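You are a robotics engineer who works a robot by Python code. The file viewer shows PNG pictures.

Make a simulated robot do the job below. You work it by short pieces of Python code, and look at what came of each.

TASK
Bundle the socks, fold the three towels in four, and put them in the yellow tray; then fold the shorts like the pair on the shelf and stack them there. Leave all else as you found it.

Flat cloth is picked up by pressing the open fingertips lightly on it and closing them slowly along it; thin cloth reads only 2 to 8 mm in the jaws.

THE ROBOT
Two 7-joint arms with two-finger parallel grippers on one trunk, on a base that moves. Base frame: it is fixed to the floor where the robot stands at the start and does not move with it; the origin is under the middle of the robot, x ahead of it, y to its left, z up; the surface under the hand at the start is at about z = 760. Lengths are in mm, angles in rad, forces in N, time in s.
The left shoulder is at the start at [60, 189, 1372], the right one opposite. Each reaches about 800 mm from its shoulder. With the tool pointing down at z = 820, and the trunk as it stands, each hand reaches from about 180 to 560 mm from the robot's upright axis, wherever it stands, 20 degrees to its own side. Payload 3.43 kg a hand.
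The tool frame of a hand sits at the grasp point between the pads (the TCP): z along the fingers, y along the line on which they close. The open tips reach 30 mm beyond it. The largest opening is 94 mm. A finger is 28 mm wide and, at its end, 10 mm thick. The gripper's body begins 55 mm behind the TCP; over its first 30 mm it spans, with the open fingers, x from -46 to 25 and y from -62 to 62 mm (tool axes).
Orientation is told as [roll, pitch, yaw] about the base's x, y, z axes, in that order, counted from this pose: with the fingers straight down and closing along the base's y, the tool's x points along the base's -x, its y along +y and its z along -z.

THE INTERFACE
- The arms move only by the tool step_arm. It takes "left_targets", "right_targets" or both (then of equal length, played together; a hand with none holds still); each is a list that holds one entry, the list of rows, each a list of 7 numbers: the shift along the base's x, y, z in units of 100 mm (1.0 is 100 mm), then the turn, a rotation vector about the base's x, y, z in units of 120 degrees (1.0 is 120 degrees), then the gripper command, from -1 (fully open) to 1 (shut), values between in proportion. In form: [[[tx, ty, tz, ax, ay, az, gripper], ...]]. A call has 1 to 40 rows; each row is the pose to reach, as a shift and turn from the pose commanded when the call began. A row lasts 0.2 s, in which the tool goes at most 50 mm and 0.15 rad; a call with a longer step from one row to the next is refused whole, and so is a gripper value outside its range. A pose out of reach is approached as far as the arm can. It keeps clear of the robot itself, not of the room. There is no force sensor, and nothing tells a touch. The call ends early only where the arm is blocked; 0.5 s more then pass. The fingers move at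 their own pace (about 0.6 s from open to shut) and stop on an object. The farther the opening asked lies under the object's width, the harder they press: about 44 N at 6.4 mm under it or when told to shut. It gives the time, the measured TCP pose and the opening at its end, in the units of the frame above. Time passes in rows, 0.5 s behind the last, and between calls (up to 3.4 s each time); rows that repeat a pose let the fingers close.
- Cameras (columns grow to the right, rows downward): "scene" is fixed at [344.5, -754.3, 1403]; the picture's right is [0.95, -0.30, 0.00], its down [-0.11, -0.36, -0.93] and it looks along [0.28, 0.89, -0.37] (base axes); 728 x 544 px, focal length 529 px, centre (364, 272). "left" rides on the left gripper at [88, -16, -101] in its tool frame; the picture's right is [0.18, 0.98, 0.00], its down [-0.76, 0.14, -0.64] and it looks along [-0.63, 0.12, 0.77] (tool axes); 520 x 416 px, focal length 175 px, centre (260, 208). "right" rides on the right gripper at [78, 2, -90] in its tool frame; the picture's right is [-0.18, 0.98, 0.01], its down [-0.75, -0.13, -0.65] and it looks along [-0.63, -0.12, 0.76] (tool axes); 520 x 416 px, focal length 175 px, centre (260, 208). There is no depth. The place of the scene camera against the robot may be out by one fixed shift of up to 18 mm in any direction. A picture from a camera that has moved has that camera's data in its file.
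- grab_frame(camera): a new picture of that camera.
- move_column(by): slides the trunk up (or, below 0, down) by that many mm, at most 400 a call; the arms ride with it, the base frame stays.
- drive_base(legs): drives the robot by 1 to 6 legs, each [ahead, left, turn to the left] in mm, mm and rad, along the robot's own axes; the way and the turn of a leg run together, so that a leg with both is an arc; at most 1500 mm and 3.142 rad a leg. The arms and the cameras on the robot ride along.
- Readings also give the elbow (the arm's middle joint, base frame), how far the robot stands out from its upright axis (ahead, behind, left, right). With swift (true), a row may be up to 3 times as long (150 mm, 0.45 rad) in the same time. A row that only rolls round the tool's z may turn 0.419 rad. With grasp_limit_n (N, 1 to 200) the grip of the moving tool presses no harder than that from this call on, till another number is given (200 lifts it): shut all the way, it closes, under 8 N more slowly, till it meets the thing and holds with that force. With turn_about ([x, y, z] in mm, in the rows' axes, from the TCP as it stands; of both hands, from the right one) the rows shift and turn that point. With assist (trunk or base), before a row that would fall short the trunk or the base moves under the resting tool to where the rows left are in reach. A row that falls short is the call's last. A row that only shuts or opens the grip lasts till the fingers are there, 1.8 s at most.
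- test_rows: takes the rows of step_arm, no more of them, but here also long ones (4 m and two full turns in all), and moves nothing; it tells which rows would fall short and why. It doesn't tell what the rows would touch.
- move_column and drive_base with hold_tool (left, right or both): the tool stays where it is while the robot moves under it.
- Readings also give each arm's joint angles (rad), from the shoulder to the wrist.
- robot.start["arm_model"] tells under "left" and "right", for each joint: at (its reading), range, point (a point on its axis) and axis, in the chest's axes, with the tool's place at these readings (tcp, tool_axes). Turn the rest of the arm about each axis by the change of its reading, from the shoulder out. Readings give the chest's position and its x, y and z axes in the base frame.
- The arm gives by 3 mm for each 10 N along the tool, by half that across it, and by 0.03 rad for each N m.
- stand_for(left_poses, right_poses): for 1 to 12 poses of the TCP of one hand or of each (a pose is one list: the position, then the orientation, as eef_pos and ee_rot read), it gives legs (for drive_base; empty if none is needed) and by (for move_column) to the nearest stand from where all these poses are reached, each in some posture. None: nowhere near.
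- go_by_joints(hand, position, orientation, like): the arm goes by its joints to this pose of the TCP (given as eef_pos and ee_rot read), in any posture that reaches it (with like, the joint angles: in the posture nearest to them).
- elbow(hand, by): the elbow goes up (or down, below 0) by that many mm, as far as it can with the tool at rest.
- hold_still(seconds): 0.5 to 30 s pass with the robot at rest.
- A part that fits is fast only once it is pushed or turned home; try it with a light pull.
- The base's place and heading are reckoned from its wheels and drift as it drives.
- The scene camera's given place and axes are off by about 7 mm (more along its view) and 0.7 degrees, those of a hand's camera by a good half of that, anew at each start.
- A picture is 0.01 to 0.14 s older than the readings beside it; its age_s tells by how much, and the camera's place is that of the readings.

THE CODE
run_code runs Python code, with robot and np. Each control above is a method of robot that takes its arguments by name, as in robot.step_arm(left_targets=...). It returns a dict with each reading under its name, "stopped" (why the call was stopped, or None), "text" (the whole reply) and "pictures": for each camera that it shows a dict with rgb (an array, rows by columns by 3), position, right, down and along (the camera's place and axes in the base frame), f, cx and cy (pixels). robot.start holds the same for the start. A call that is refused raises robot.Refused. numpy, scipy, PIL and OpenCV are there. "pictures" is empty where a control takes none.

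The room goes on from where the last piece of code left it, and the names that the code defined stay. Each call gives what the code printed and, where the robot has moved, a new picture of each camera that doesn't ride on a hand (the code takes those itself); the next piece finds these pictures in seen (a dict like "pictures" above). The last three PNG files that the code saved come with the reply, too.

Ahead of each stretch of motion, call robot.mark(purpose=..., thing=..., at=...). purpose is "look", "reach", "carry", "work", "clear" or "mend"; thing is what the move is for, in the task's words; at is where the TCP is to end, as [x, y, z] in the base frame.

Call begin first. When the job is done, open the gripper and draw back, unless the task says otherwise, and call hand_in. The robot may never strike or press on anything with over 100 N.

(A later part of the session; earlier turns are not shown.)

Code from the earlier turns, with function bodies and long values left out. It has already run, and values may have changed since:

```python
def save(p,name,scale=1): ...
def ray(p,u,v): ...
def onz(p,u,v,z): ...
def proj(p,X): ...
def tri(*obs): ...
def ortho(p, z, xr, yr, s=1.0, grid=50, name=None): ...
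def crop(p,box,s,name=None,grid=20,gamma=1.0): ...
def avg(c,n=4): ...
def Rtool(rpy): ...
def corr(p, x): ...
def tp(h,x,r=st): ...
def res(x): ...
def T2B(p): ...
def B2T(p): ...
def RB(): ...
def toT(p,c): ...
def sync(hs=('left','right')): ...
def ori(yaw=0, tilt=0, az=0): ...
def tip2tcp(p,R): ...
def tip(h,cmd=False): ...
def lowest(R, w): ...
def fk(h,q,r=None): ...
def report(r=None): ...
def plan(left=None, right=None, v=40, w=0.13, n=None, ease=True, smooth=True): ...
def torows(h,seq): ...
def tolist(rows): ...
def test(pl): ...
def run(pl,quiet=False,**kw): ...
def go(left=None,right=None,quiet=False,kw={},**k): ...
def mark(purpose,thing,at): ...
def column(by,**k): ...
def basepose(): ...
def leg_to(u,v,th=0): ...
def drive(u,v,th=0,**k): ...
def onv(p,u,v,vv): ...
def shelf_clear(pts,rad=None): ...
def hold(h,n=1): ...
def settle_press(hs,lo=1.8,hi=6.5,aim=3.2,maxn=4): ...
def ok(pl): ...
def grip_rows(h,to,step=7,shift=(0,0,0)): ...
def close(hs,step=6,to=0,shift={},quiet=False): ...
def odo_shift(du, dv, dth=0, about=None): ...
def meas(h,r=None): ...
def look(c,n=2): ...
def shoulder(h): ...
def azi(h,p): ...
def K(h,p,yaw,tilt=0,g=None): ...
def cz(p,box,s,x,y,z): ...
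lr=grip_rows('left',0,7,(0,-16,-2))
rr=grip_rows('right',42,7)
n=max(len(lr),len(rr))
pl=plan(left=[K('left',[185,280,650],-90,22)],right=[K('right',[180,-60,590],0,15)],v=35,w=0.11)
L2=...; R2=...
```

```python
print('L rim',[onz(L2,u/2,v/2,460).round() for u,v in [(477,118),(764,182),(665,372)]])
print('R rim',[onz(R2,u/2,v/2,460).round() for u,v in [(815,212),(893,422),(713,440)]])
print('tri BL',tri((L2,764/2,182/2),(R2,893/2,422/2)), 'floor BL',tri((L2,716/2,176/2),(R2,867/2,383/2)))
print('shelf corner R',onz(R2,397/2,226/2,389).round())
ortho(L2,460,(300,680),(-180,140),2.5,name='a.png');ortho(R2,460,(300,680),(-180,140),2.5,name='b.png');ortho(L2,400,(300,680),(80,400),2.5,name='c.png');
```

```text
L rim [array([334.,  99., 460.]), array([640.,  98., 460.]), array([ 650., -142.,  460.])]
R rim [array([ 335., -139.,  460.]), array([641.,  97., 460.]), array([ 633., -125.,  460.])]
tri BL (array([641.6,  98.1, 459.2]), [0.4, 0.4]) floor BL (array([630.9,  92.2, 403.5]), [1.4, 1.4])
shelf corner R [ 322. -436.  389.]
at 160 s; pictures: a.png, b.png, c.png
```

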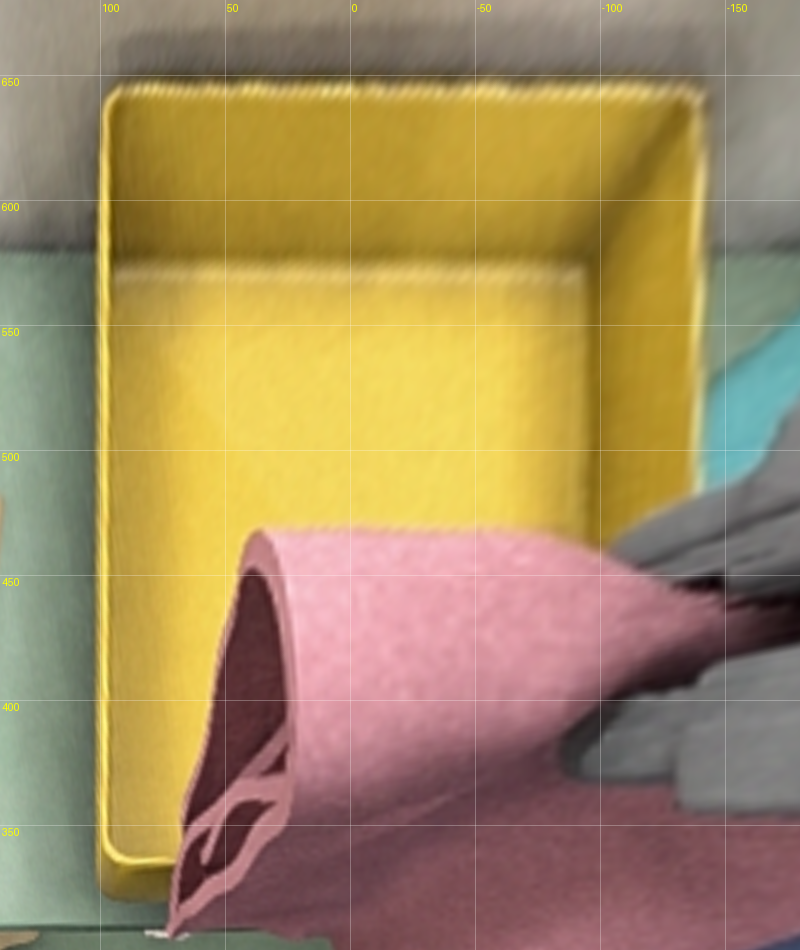

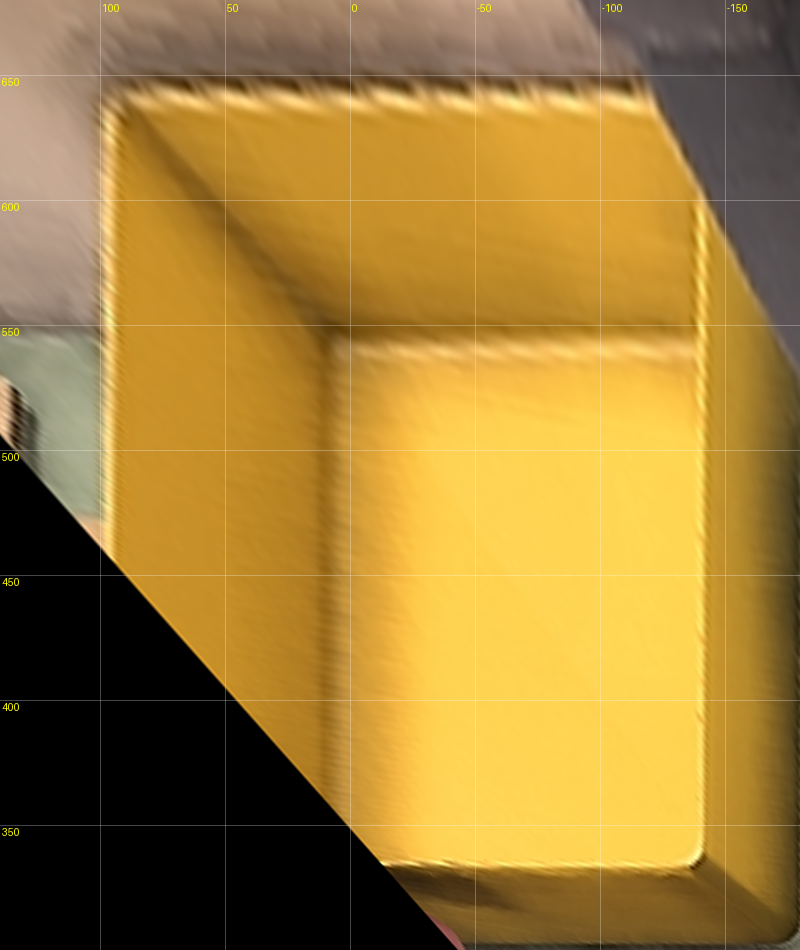

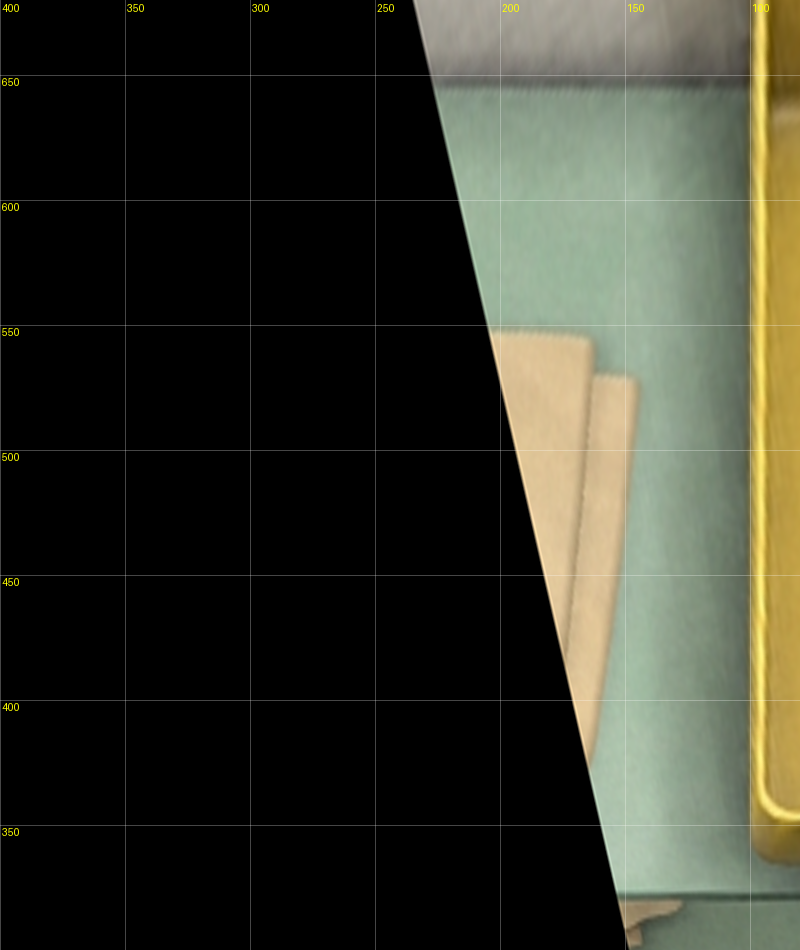

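```python
mark('carry','pink towel into the yellow tray',[578,18,445])
def Kf(p,yaw,tilt,az=0,g=None): return (p,ori(yaw,tilt,az),g)
pl=plan(left=[Kf([372,18,655],-90,20),Kf([420,18,612],-90,20),Kf([490,18,555],-90,22),Kf([556,18,480],-90,25),Kf([590,18,420],-90,26)],v=[25,25,25,22,16])
if ok(pl):
    run(pl)
    L2=look('left');R2=look('right');save(L2,'a.png',2);crop(R2,(330,40,520,240),4,'b.png',grid=0)
```

```text
20 rows: every row is in reach
left tip [590.3  17.6 421.1] err [ 0.3 -0.4  1.1] [-0.     0.002  0.002] open 11.2 elbow [225.  37. 720.] shelf 143 q [-0.07  1.32 -0.2   0.88 -0.05  0.69 -1.46]
right tip [ 299.5 -316.3  591. ] err [ 0.1 -0.4 -0.4] [0.002 0.005 0.001] open 32.5 elbow [  -4. -317.  951.] shelf 325 q [-0.01  0.13  0.05  2.02 -0.01  0.68  0.02]
t 164.3 base [-145. -130.] -0.003 shoulder z 642
at 164 s; pictures: scene, a.png, b.png
```

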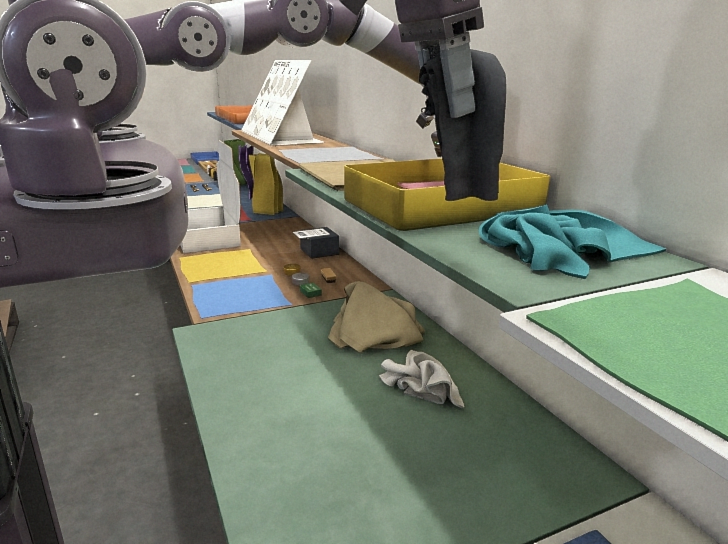

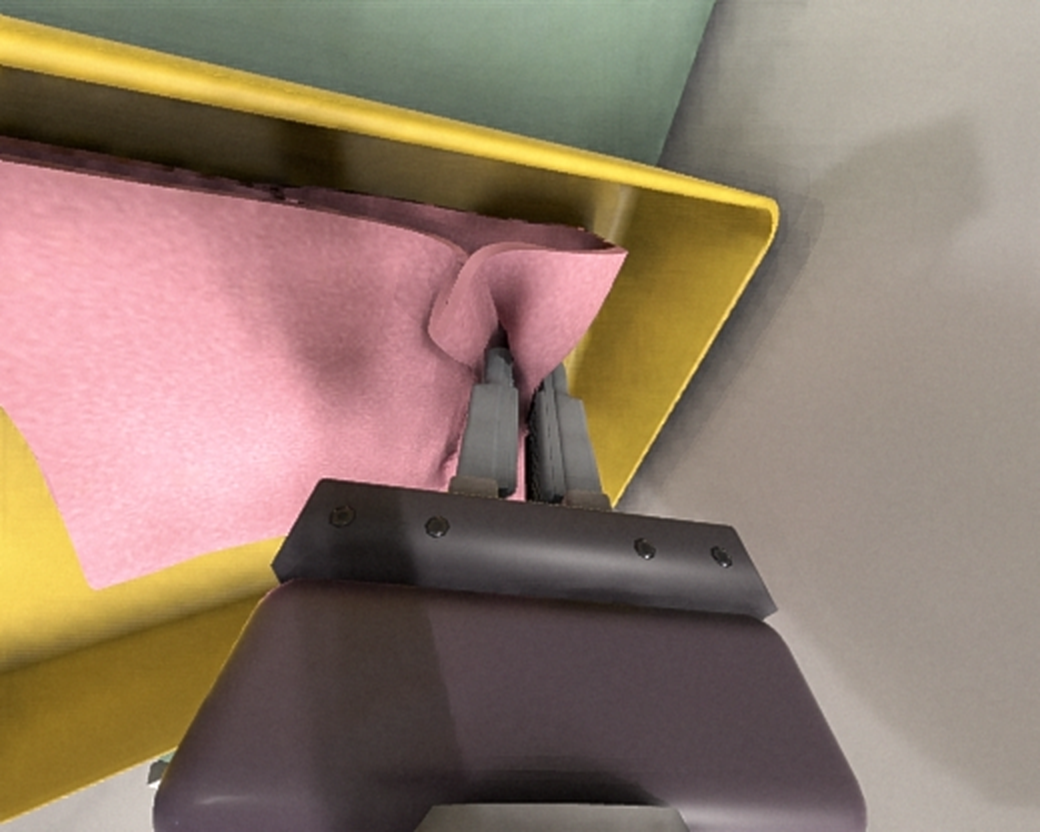

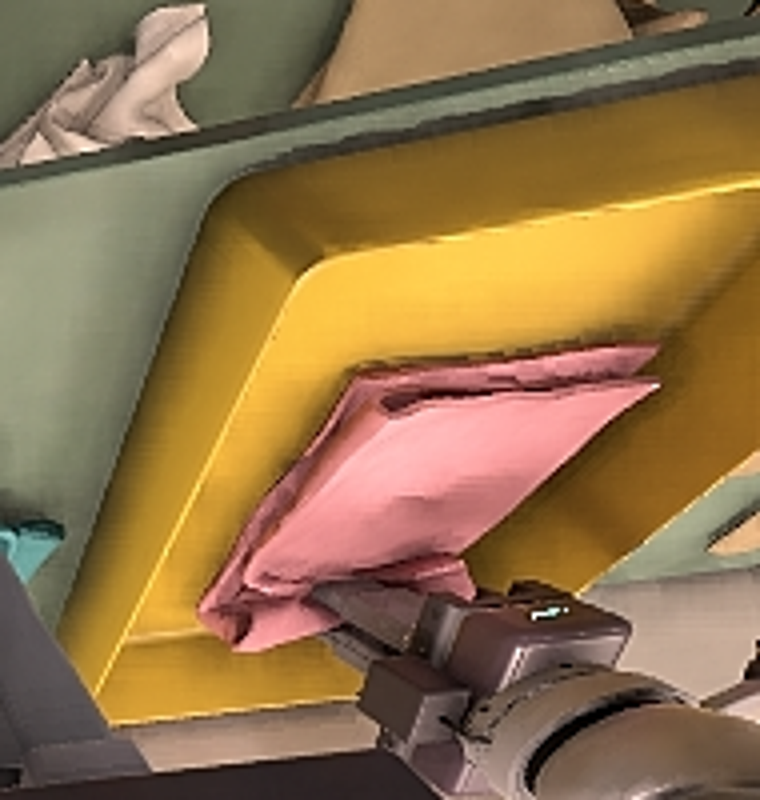

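```python
mark('clear','pink towel',[420,130,580])
close(['left'],step=12,to=48,shift={'left':(8,0,12)},quiet=True)
L2=look('left');crop(L2,(130,60,410,280),4,'c.png',grid=0)
pl=plan(left=[Kf([594,18,470],-90,26),Kf([540,25,535],-90,24)],v=[14,28])
if ok(pl):
    run(pl)
    L2=look('left');R2=look('right');save(L2,'a.png',2);crop(R2,(330,40,520,240),4,'b.png',grid=0)
```

```text
8 rows: every row is in reach
left tip [540.4  24.2 534.3] err [ 0.3 -0.8 -0.7] [-0.002 -0.003  0.004] open 48.1 elbow [178.  42. 825.] shelf 258 q [-0.07  0.96 -0.2   1.2  -0.04  0.76 -1.48]
right tip [ 299.8 -316.2  590.9] err [ 0.5 -0.4 -0.5] [0.002 0.005 0.001] open 32.5 elbow [  -3. -317.  950.] shelf 324 q [-0.01  0.13  0.05  2.02 -0.01  0.68  0.02]
t 167.6 base [-145. -130.] -0.003 shoulder z 642
at 168 s; pictures: scene, c.png, a.png, b.png
```

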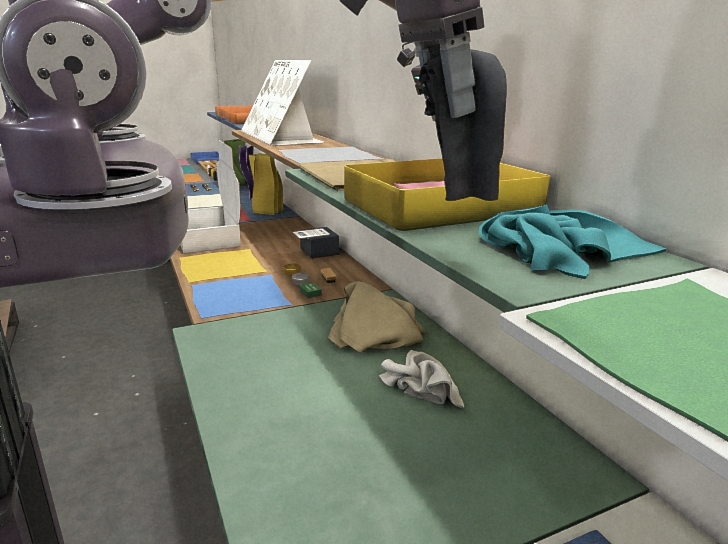

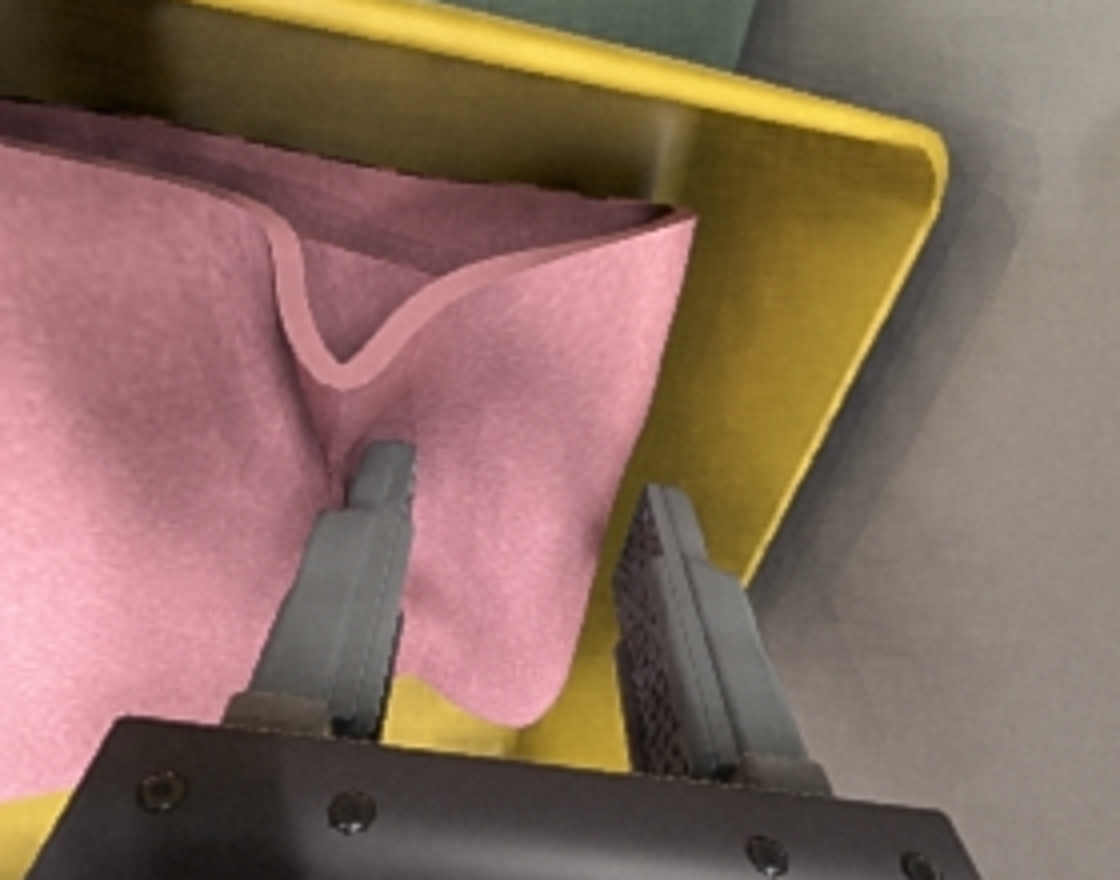

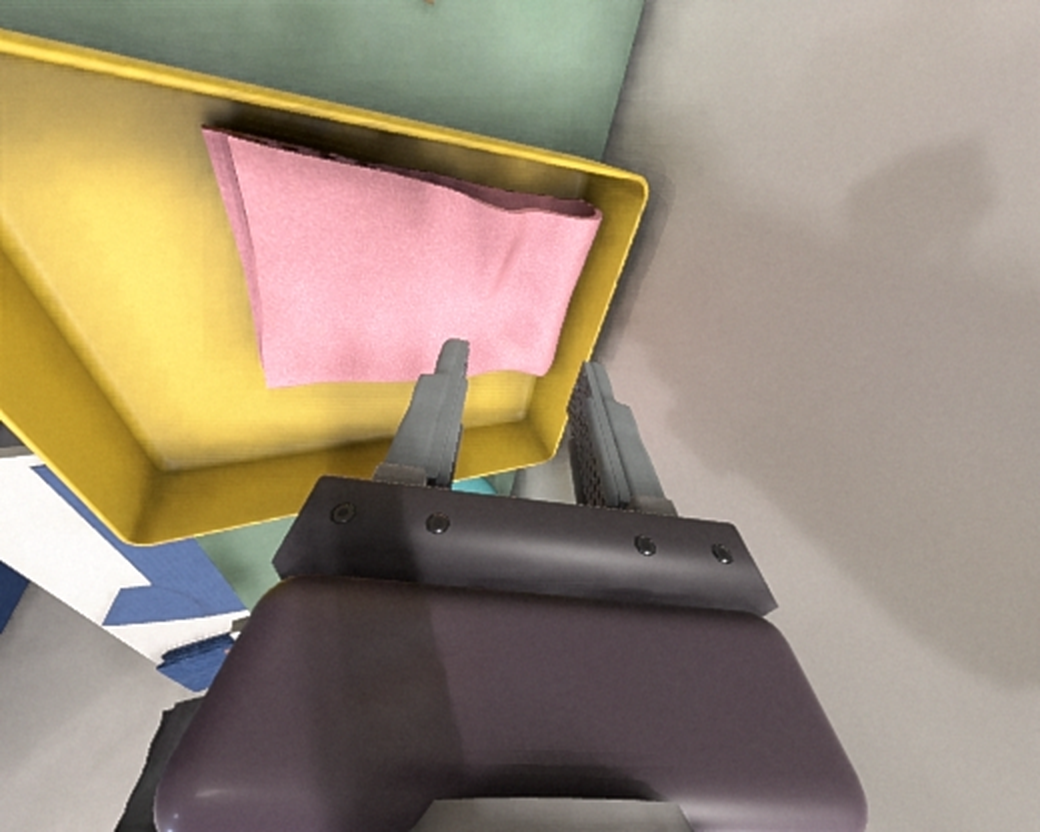

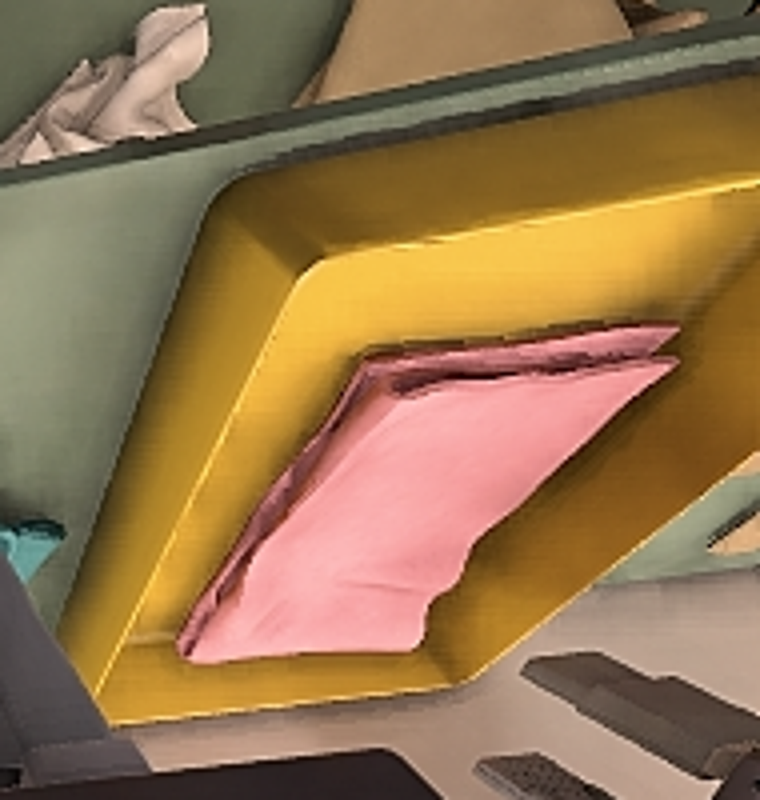

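```python
S2=look('scene');crop(S2,(390,10,530,220),5,'a.png',gamma=0.55)
for uv in [(447,200),(498,199),(506,70),(497,53),(421,85),(463,116)]: print(uv,onv(S2,*uv,-335).round())
ortho(L2,410,(320,660),(-160,120),2.5,name='b.png');
```

```text
(447, 200) [ 292. -335.  491.]
(498, 199) [ 370. -335.  485.]
(506, 70) [ 362. -335.  641.]
(497, 53) [ 347. -335.  659.]
(421, 85) [ 247. -335.  624.]
(463, 116) [ 306. -335.  590.]
at 168 s; pictures: a.png, b.png
```

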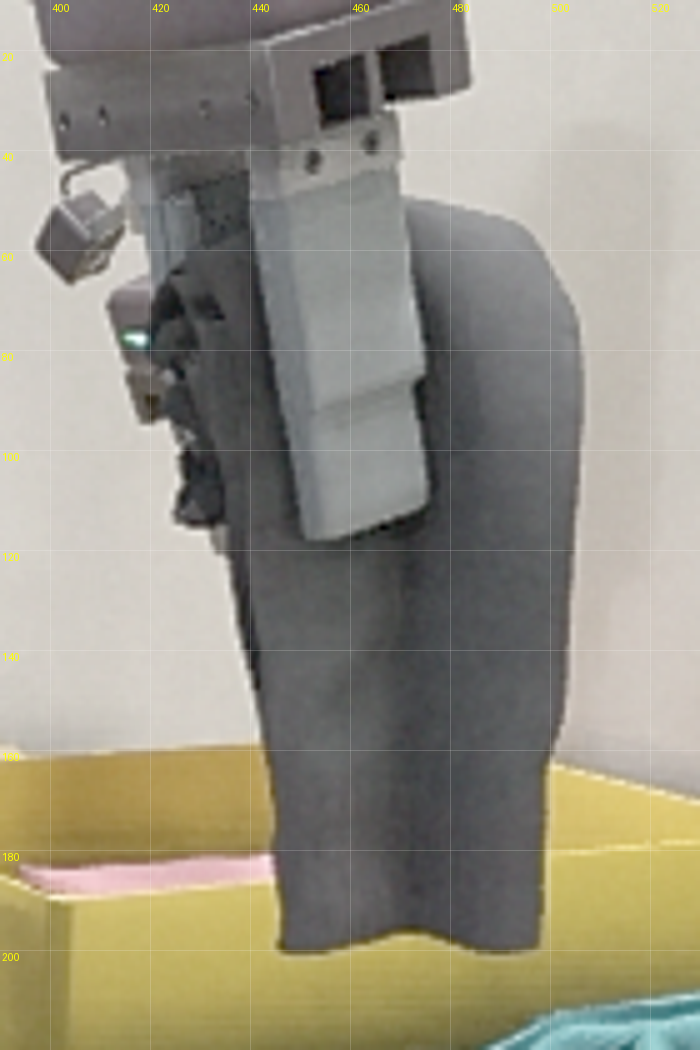

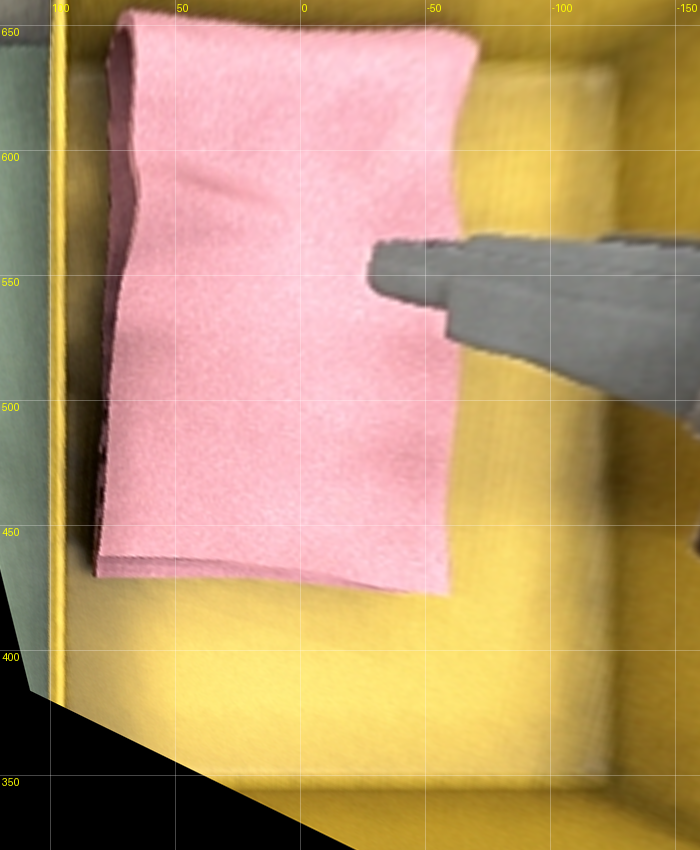

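```python
mark('carry','sock bundle into the yellow tray',[380,-100,437])
Rs=ori(0,15,0)
pl=plan(right=[([350,-170,592],Rs,None),([387,-42,570],None,None),([388,-26,503],None,None),([388,-60,460],None,None),([388,-94,423],None,None),([388,-100,409],None,None)],
        left=[Kf([480,120,565],-90,24),Kf([465,170,570],-90,24),None,None,None,None],v=[35,32,20,16,14,10])
if ok(pl):
    run(pl)
    L2=look('left');R2=look('right');save(L2,'a.png',2);crop(R2,(150,60,410,260),4,'b.png',grid=0,gamma=0.7)
```

```text
23 rows: right hand would fall short: row 10 (row 10: joint 6 at its end (1 is at the shoulder); short by 15.0 mm and 0.0 rad; another posture of the arm reaches the last pose; with assist the robot looks for a place from which the rows are in reach)
at 168 s; pictures: scene
```

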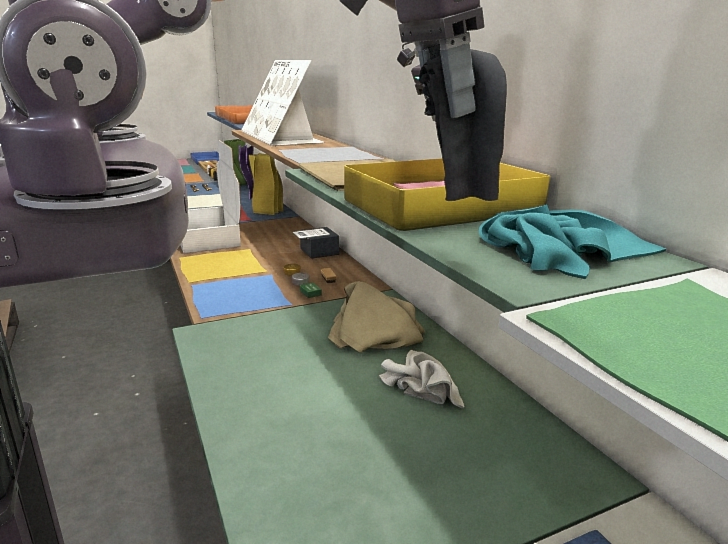

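```python
pl=plan(right=[([350,-170,592],ori(0,20,20),None),([385,-42,572],ori(0,23,32),None),([386,-26,504],ori(0,20,28),None),([388,-60,460],ori(0,17,15),None),([388,-94,423],Rs,None),([388,-100,409],None,None)],
        left=[Kf([480,120,565],-90,24),Kf([465,170,570],-90,24),None,None,None,None],v=[35,32,20,16,14,10])
if ok(pl):
    run(pl)
    L2=look('left');R2=look('right');save(L2,'a.png',2);crop(R2,(150,60,410,260),4,'b.png',grid=0,gamma=0.7)
```

```text
23 rows: every row is in reach
left tip [465.4 169.  570.4] err [ 0.4 -1.   0.4] [ 0.    -0.001  0.004] open 48.1 elbow [118. 110. 887.] shelf 294 q [ 0.23  0.67 -0.14  1.52  0.15  0.68 -1.9 ]
right tip [ 388.3 -101.5  408.3] err [ 0.3 -1.6 -0.7] [-0.     0.001  0.005] open 32.5 elbow [ 146. -195.  820.] shelf 136 q [-0.48  0.78  0.17  1.48 -0.26  0.48  0.69]
t 173.2 base [-145. -130.] -0.003 shoulder z 642
at 173 s; pictures: scene, a.png, b.png
```

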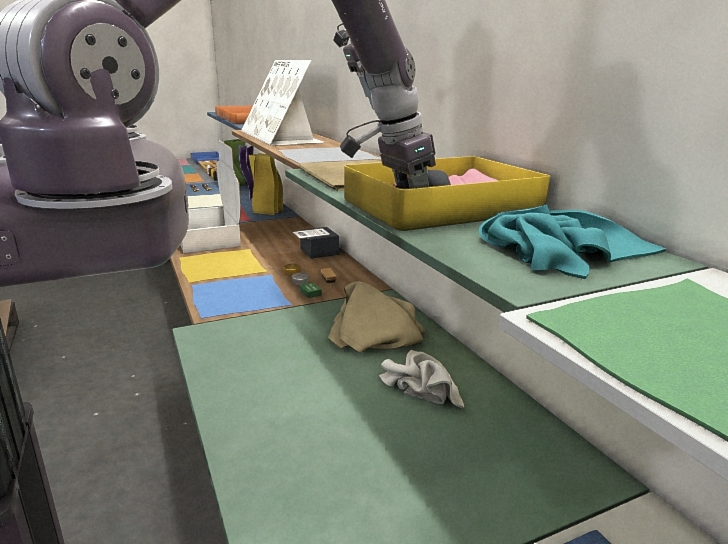

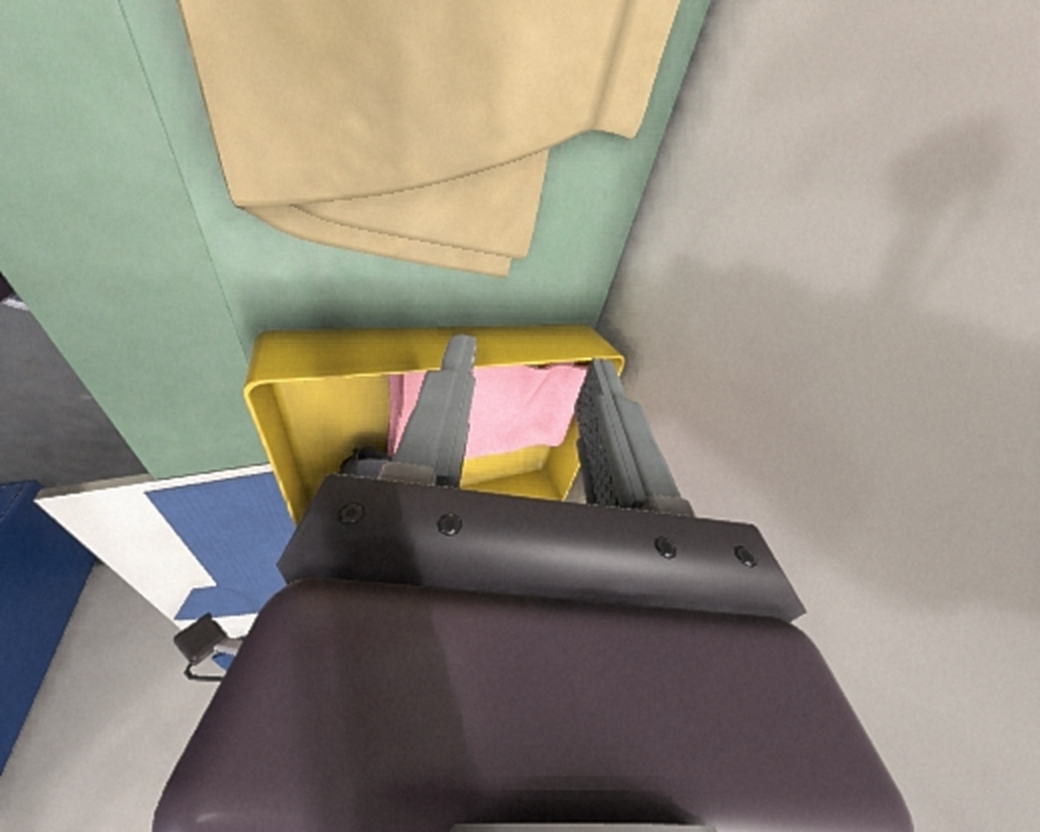

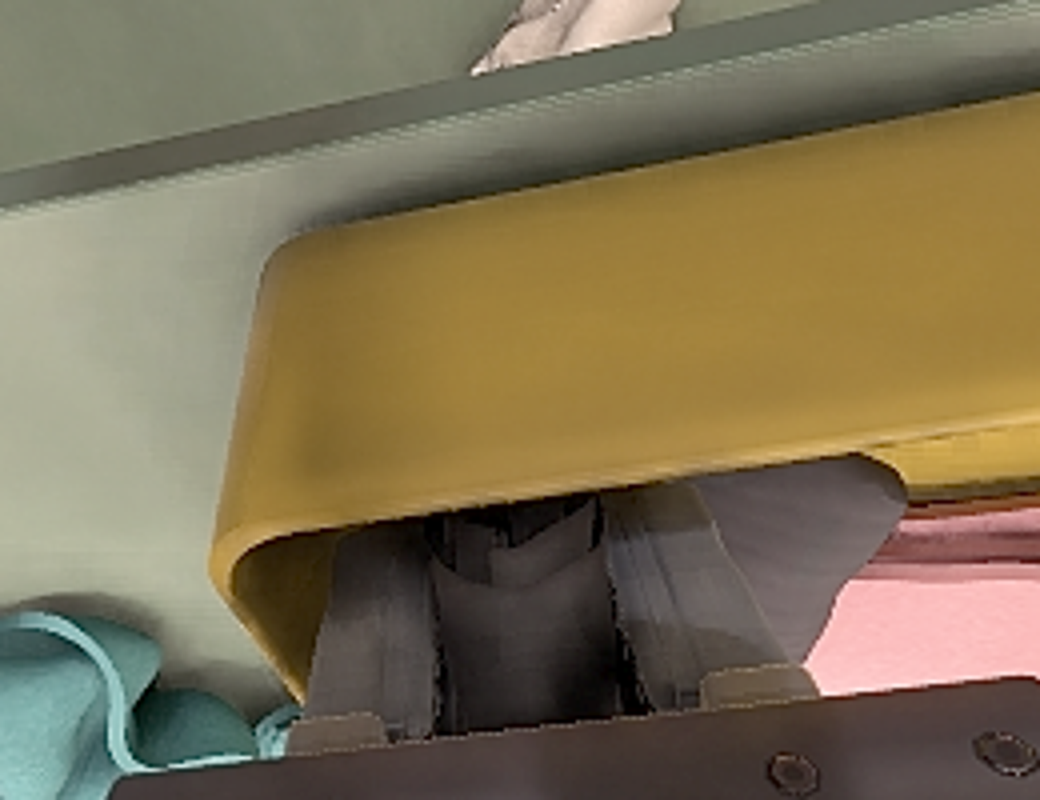

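```python
LM1=L2
mark('clear','sock bundle',[380,-90,560])
close(['right'],step=11,to=88,shift={'right':(0,30,3)},quiet=True)
pl=plan(right=[([386,-70,470],None,None),([385,-95,540],ori(0,20,15),None)],v=[14,25])
if ok(pl):
    run(pl)
    R2=look('right');save(R2,'a.png',2);S2=look('scene');crop(S2,(330,120,560,250),5,'b.png',grid=0);ortho(LM1,398,(300,680),(100,480),2.5,name='c.png');
```

```text
9 rows: every row is in reach
left tip [465.1 168.8 570.4] err [ 0.1 -1.3  0.4] [ 0.    -0.     0.003] open 48.1 elbow [118. 110. 886.] shelf 294 q [ 0.23  0.67 -0.14  1.52  0.15  0.68 -1.9 ]
right tip [384.8 -96.5 539.2] err [-0.2 -1.5 -0.8] [ 0.    -0.003  0.   ] open 88.4 elbow [  90. -227.  891.] shelf 262 q [-0.47  0.51  0.1   1.58 -0.13  0.61  0.56]
t 177.1 base [-145. -130.] -0.003 shoulder z 642
at 177 s; pictures: scene, a.png, b.png, c.png
```

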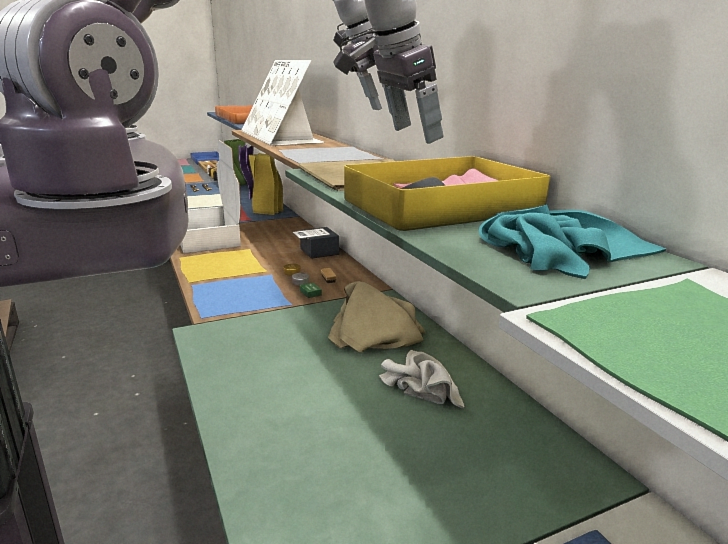

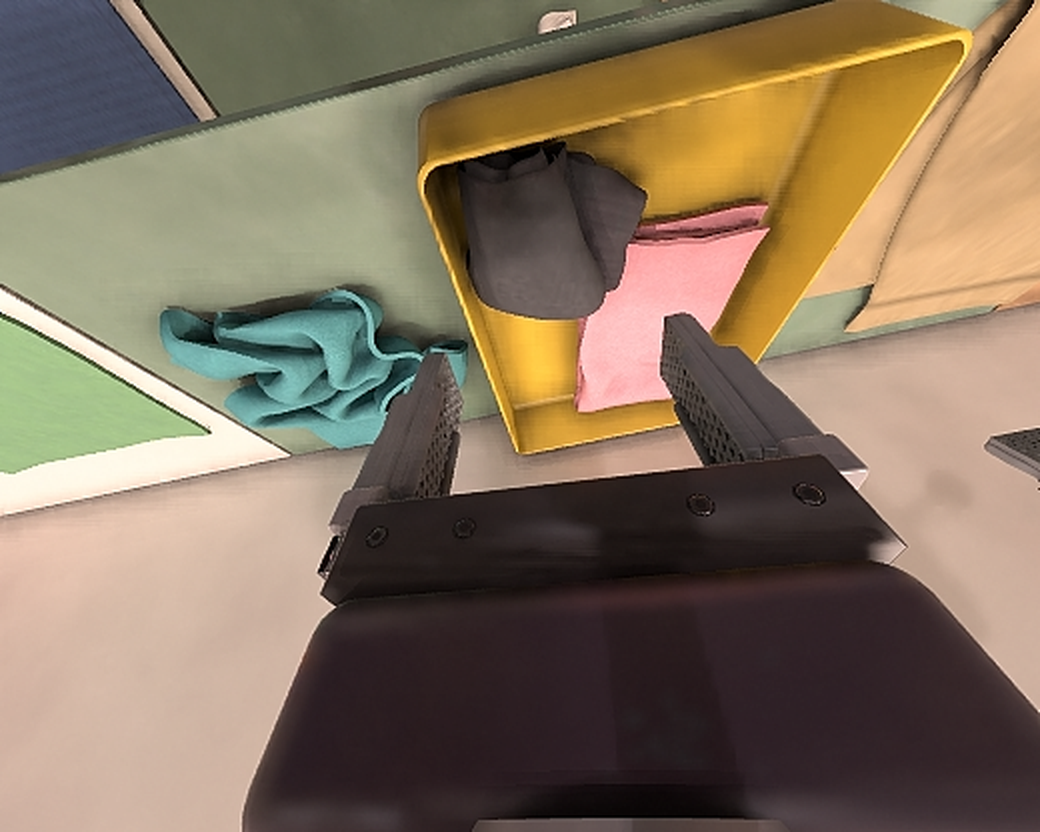

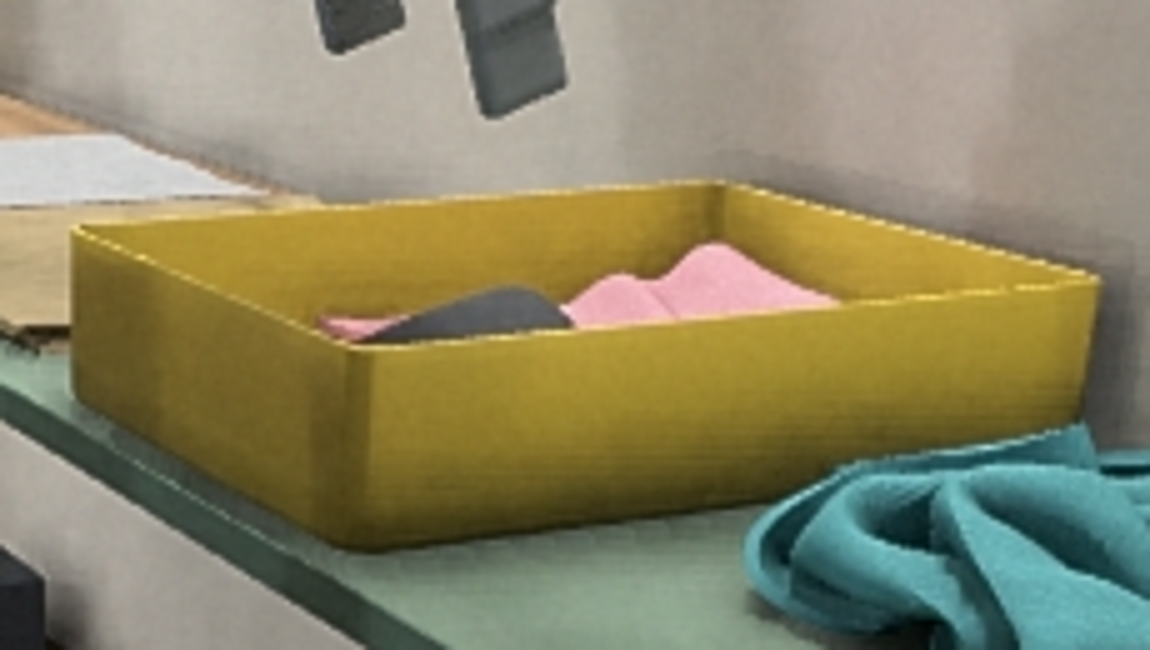

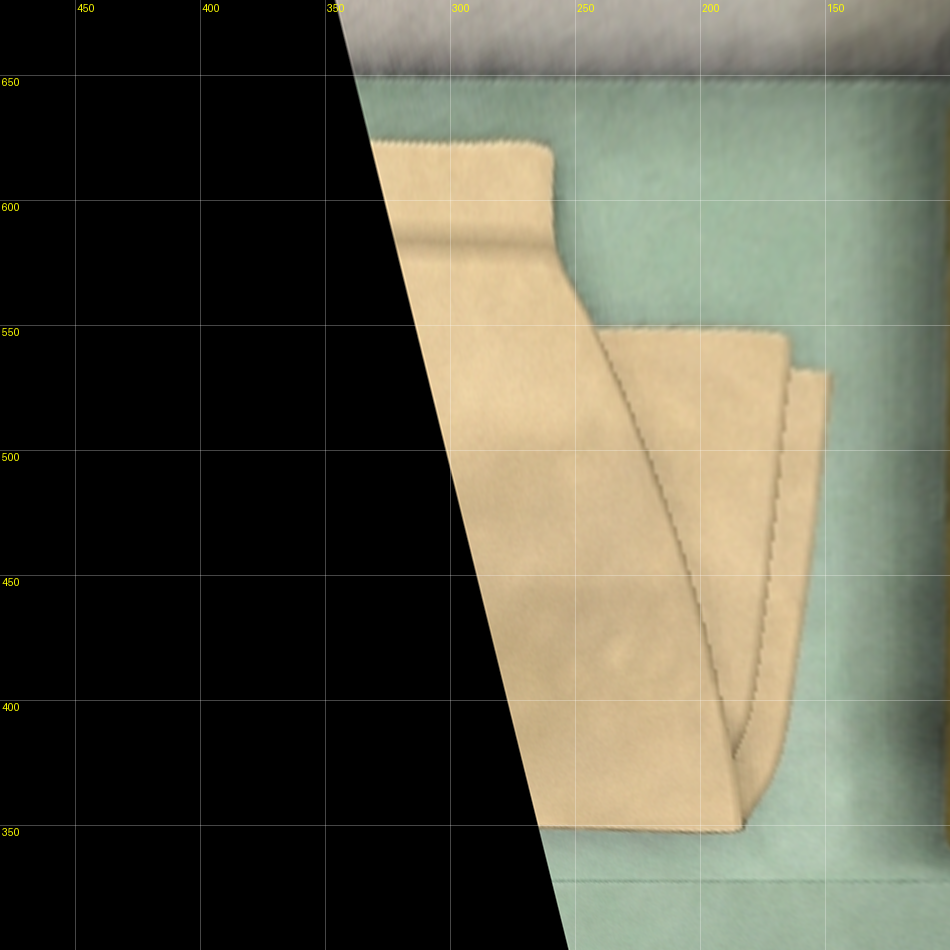

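```python
RT1=R2
mark('reach','teal towel',[480,-300,560])
pl=plan(right=[([440,-200,555],ori(0,20,8),70),([490,-300,530],ori(0,18,0),50)],left=[Kf([420,100,570],-60,22),Kf([380,30,570],-40,20,-10)],v=35)
if ok(pl):
    run(pl)
    R2=look('right',3);RT2=R2;crop(R2,(100,20,440,240),4,'a.png');S2=look('scene',4);crop(S2,(470,190,680,290),7,'b.png');crop(RT1,(70,130,250,240),7,'c.png');
```

```text
9 rows: every row is in reach
left tip [380.8  28.8 570.2] err [ 0.9 -1.3  0.2] [0.005 0.001 0.002] open 48.1 elbow [ 60.  53. 928.] shelf 299 q [-0.05  0.39 -0.07  1.87  0.07  0.6  -0.7 ]
right tip [ 490.1 -301.7  529.6] err [ 0.  -1.8 -0.4] [ 0.002 -0.004  0.002] open 50.4 elbow [ 158. -310.  848.] shelf 255 q [-0.03  0.74  0.04  1.27 -0.01  0.78  0.04]
t 179.9 base [-145. -130.] -0.003 shoulder z 642
at 180 s; pictures: scene, a.png, b.png, c.png
```

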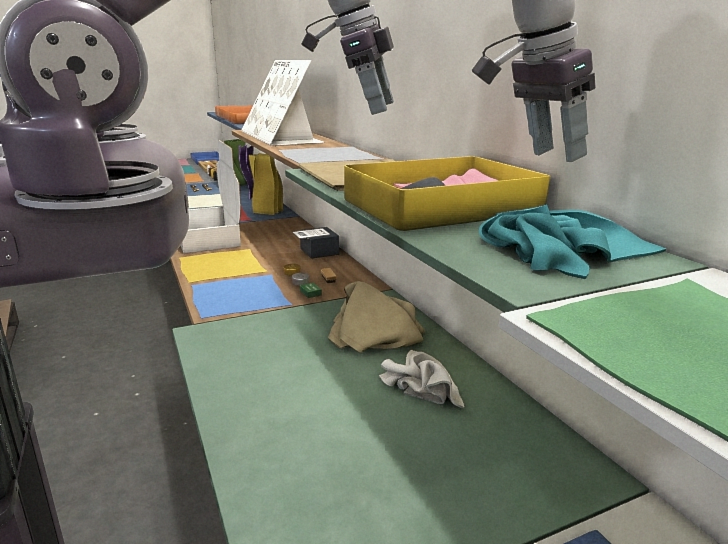

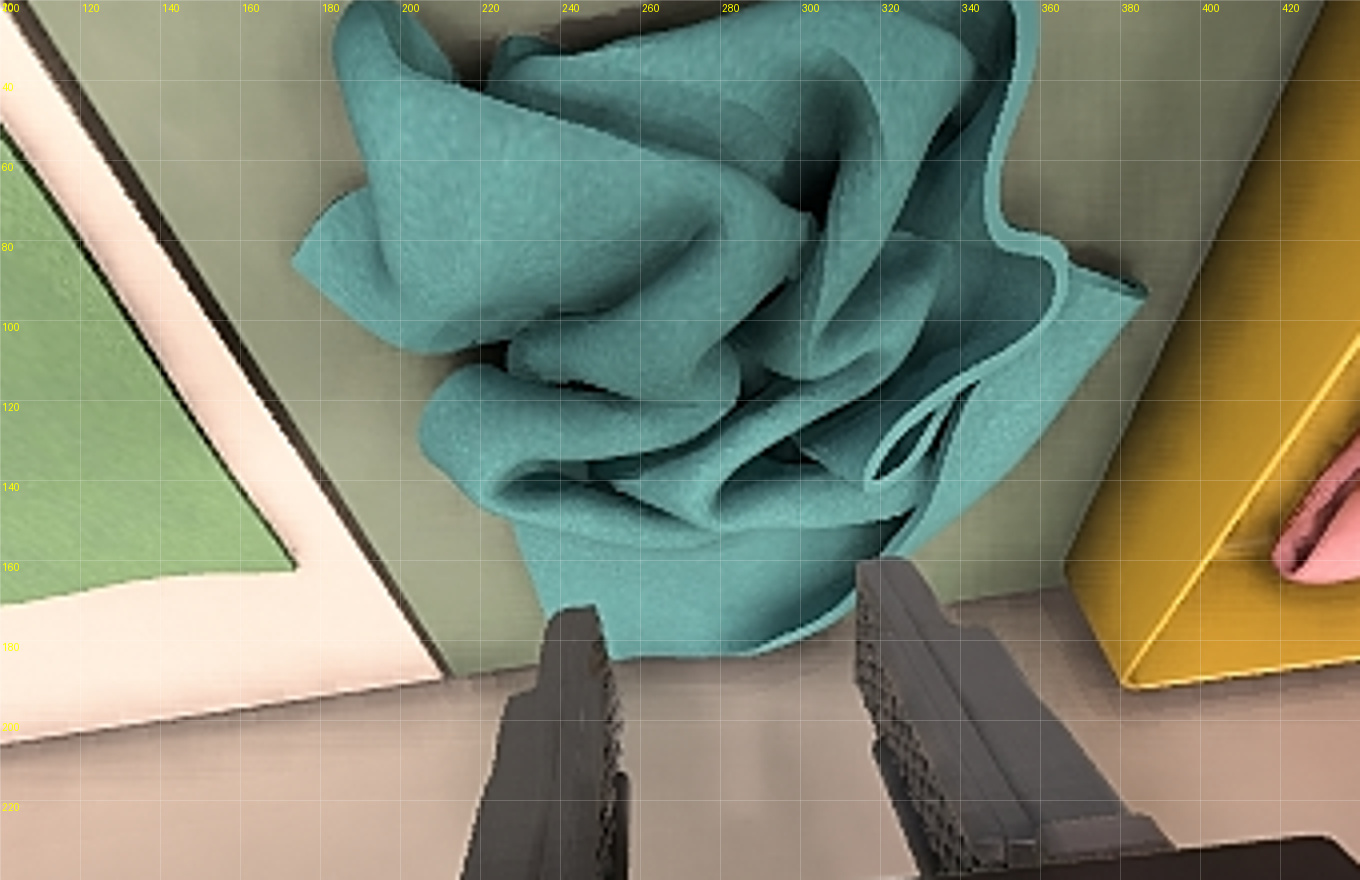

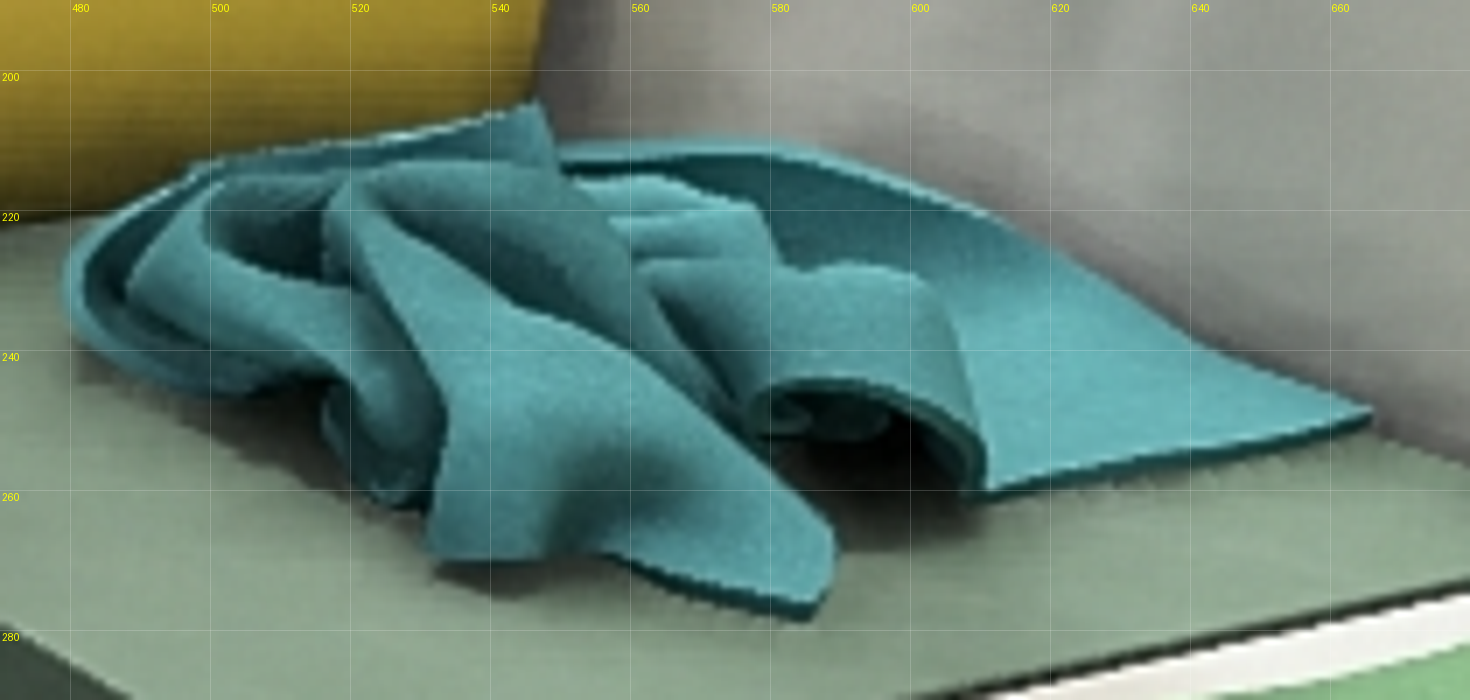

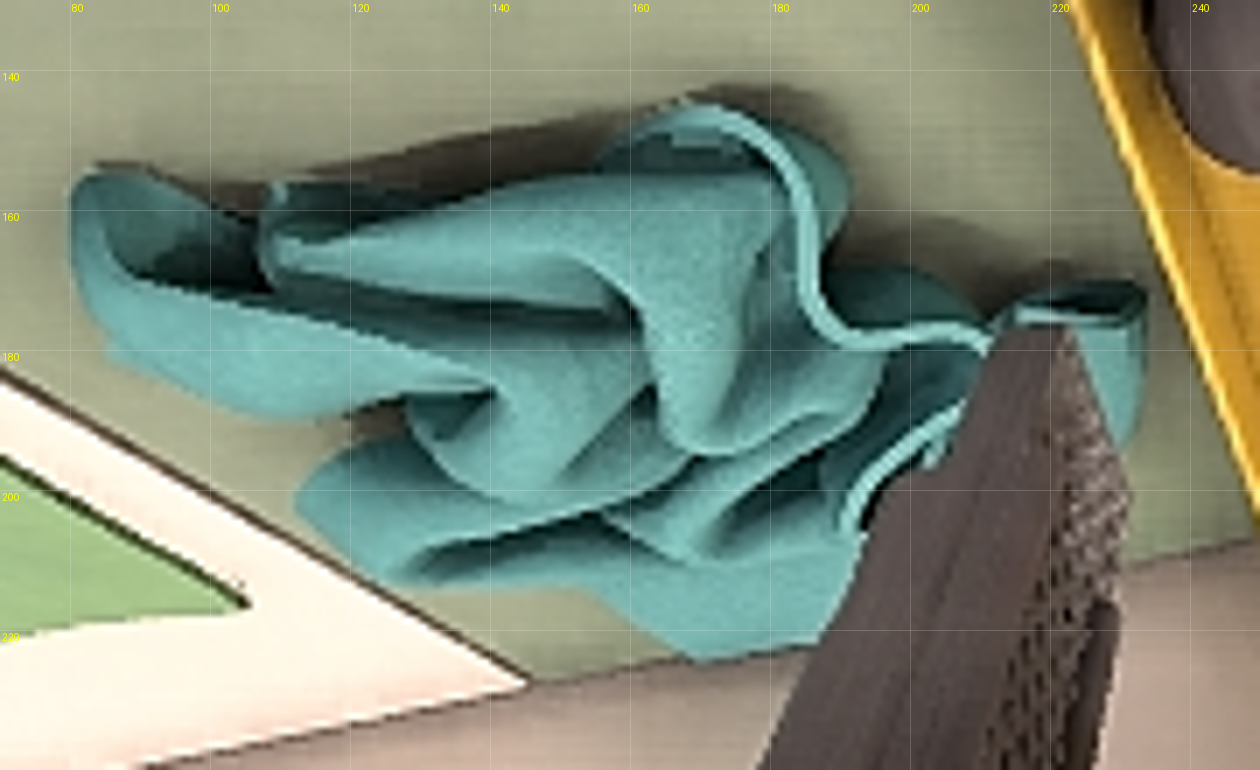

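```python
print('B',tri((S2,585.5,276.5),(RT2,173,86)), 'A',tri((S2,666,248.5),(RT1,169,224.5)),'C?',tri((RT2,386,94),(RT1,233.5,173)))
ortho(RT2,394,(400,660),(-450,-130),3.5,name='a.png');ortho(S2,394,(400,660),(-450,-130),3.5,name='b.png');
```

```text
B (array([ 459.4, -412.6,  391. ]), [2.1, 2.1]) A (array([ 654.2, -381.5,  393.8]), [1.4, 1.4]) C? (array([ 508.5, -160.8,  401. ]), [1.2, 1.2])
at 180 s; pictures: a.png, b.png
```

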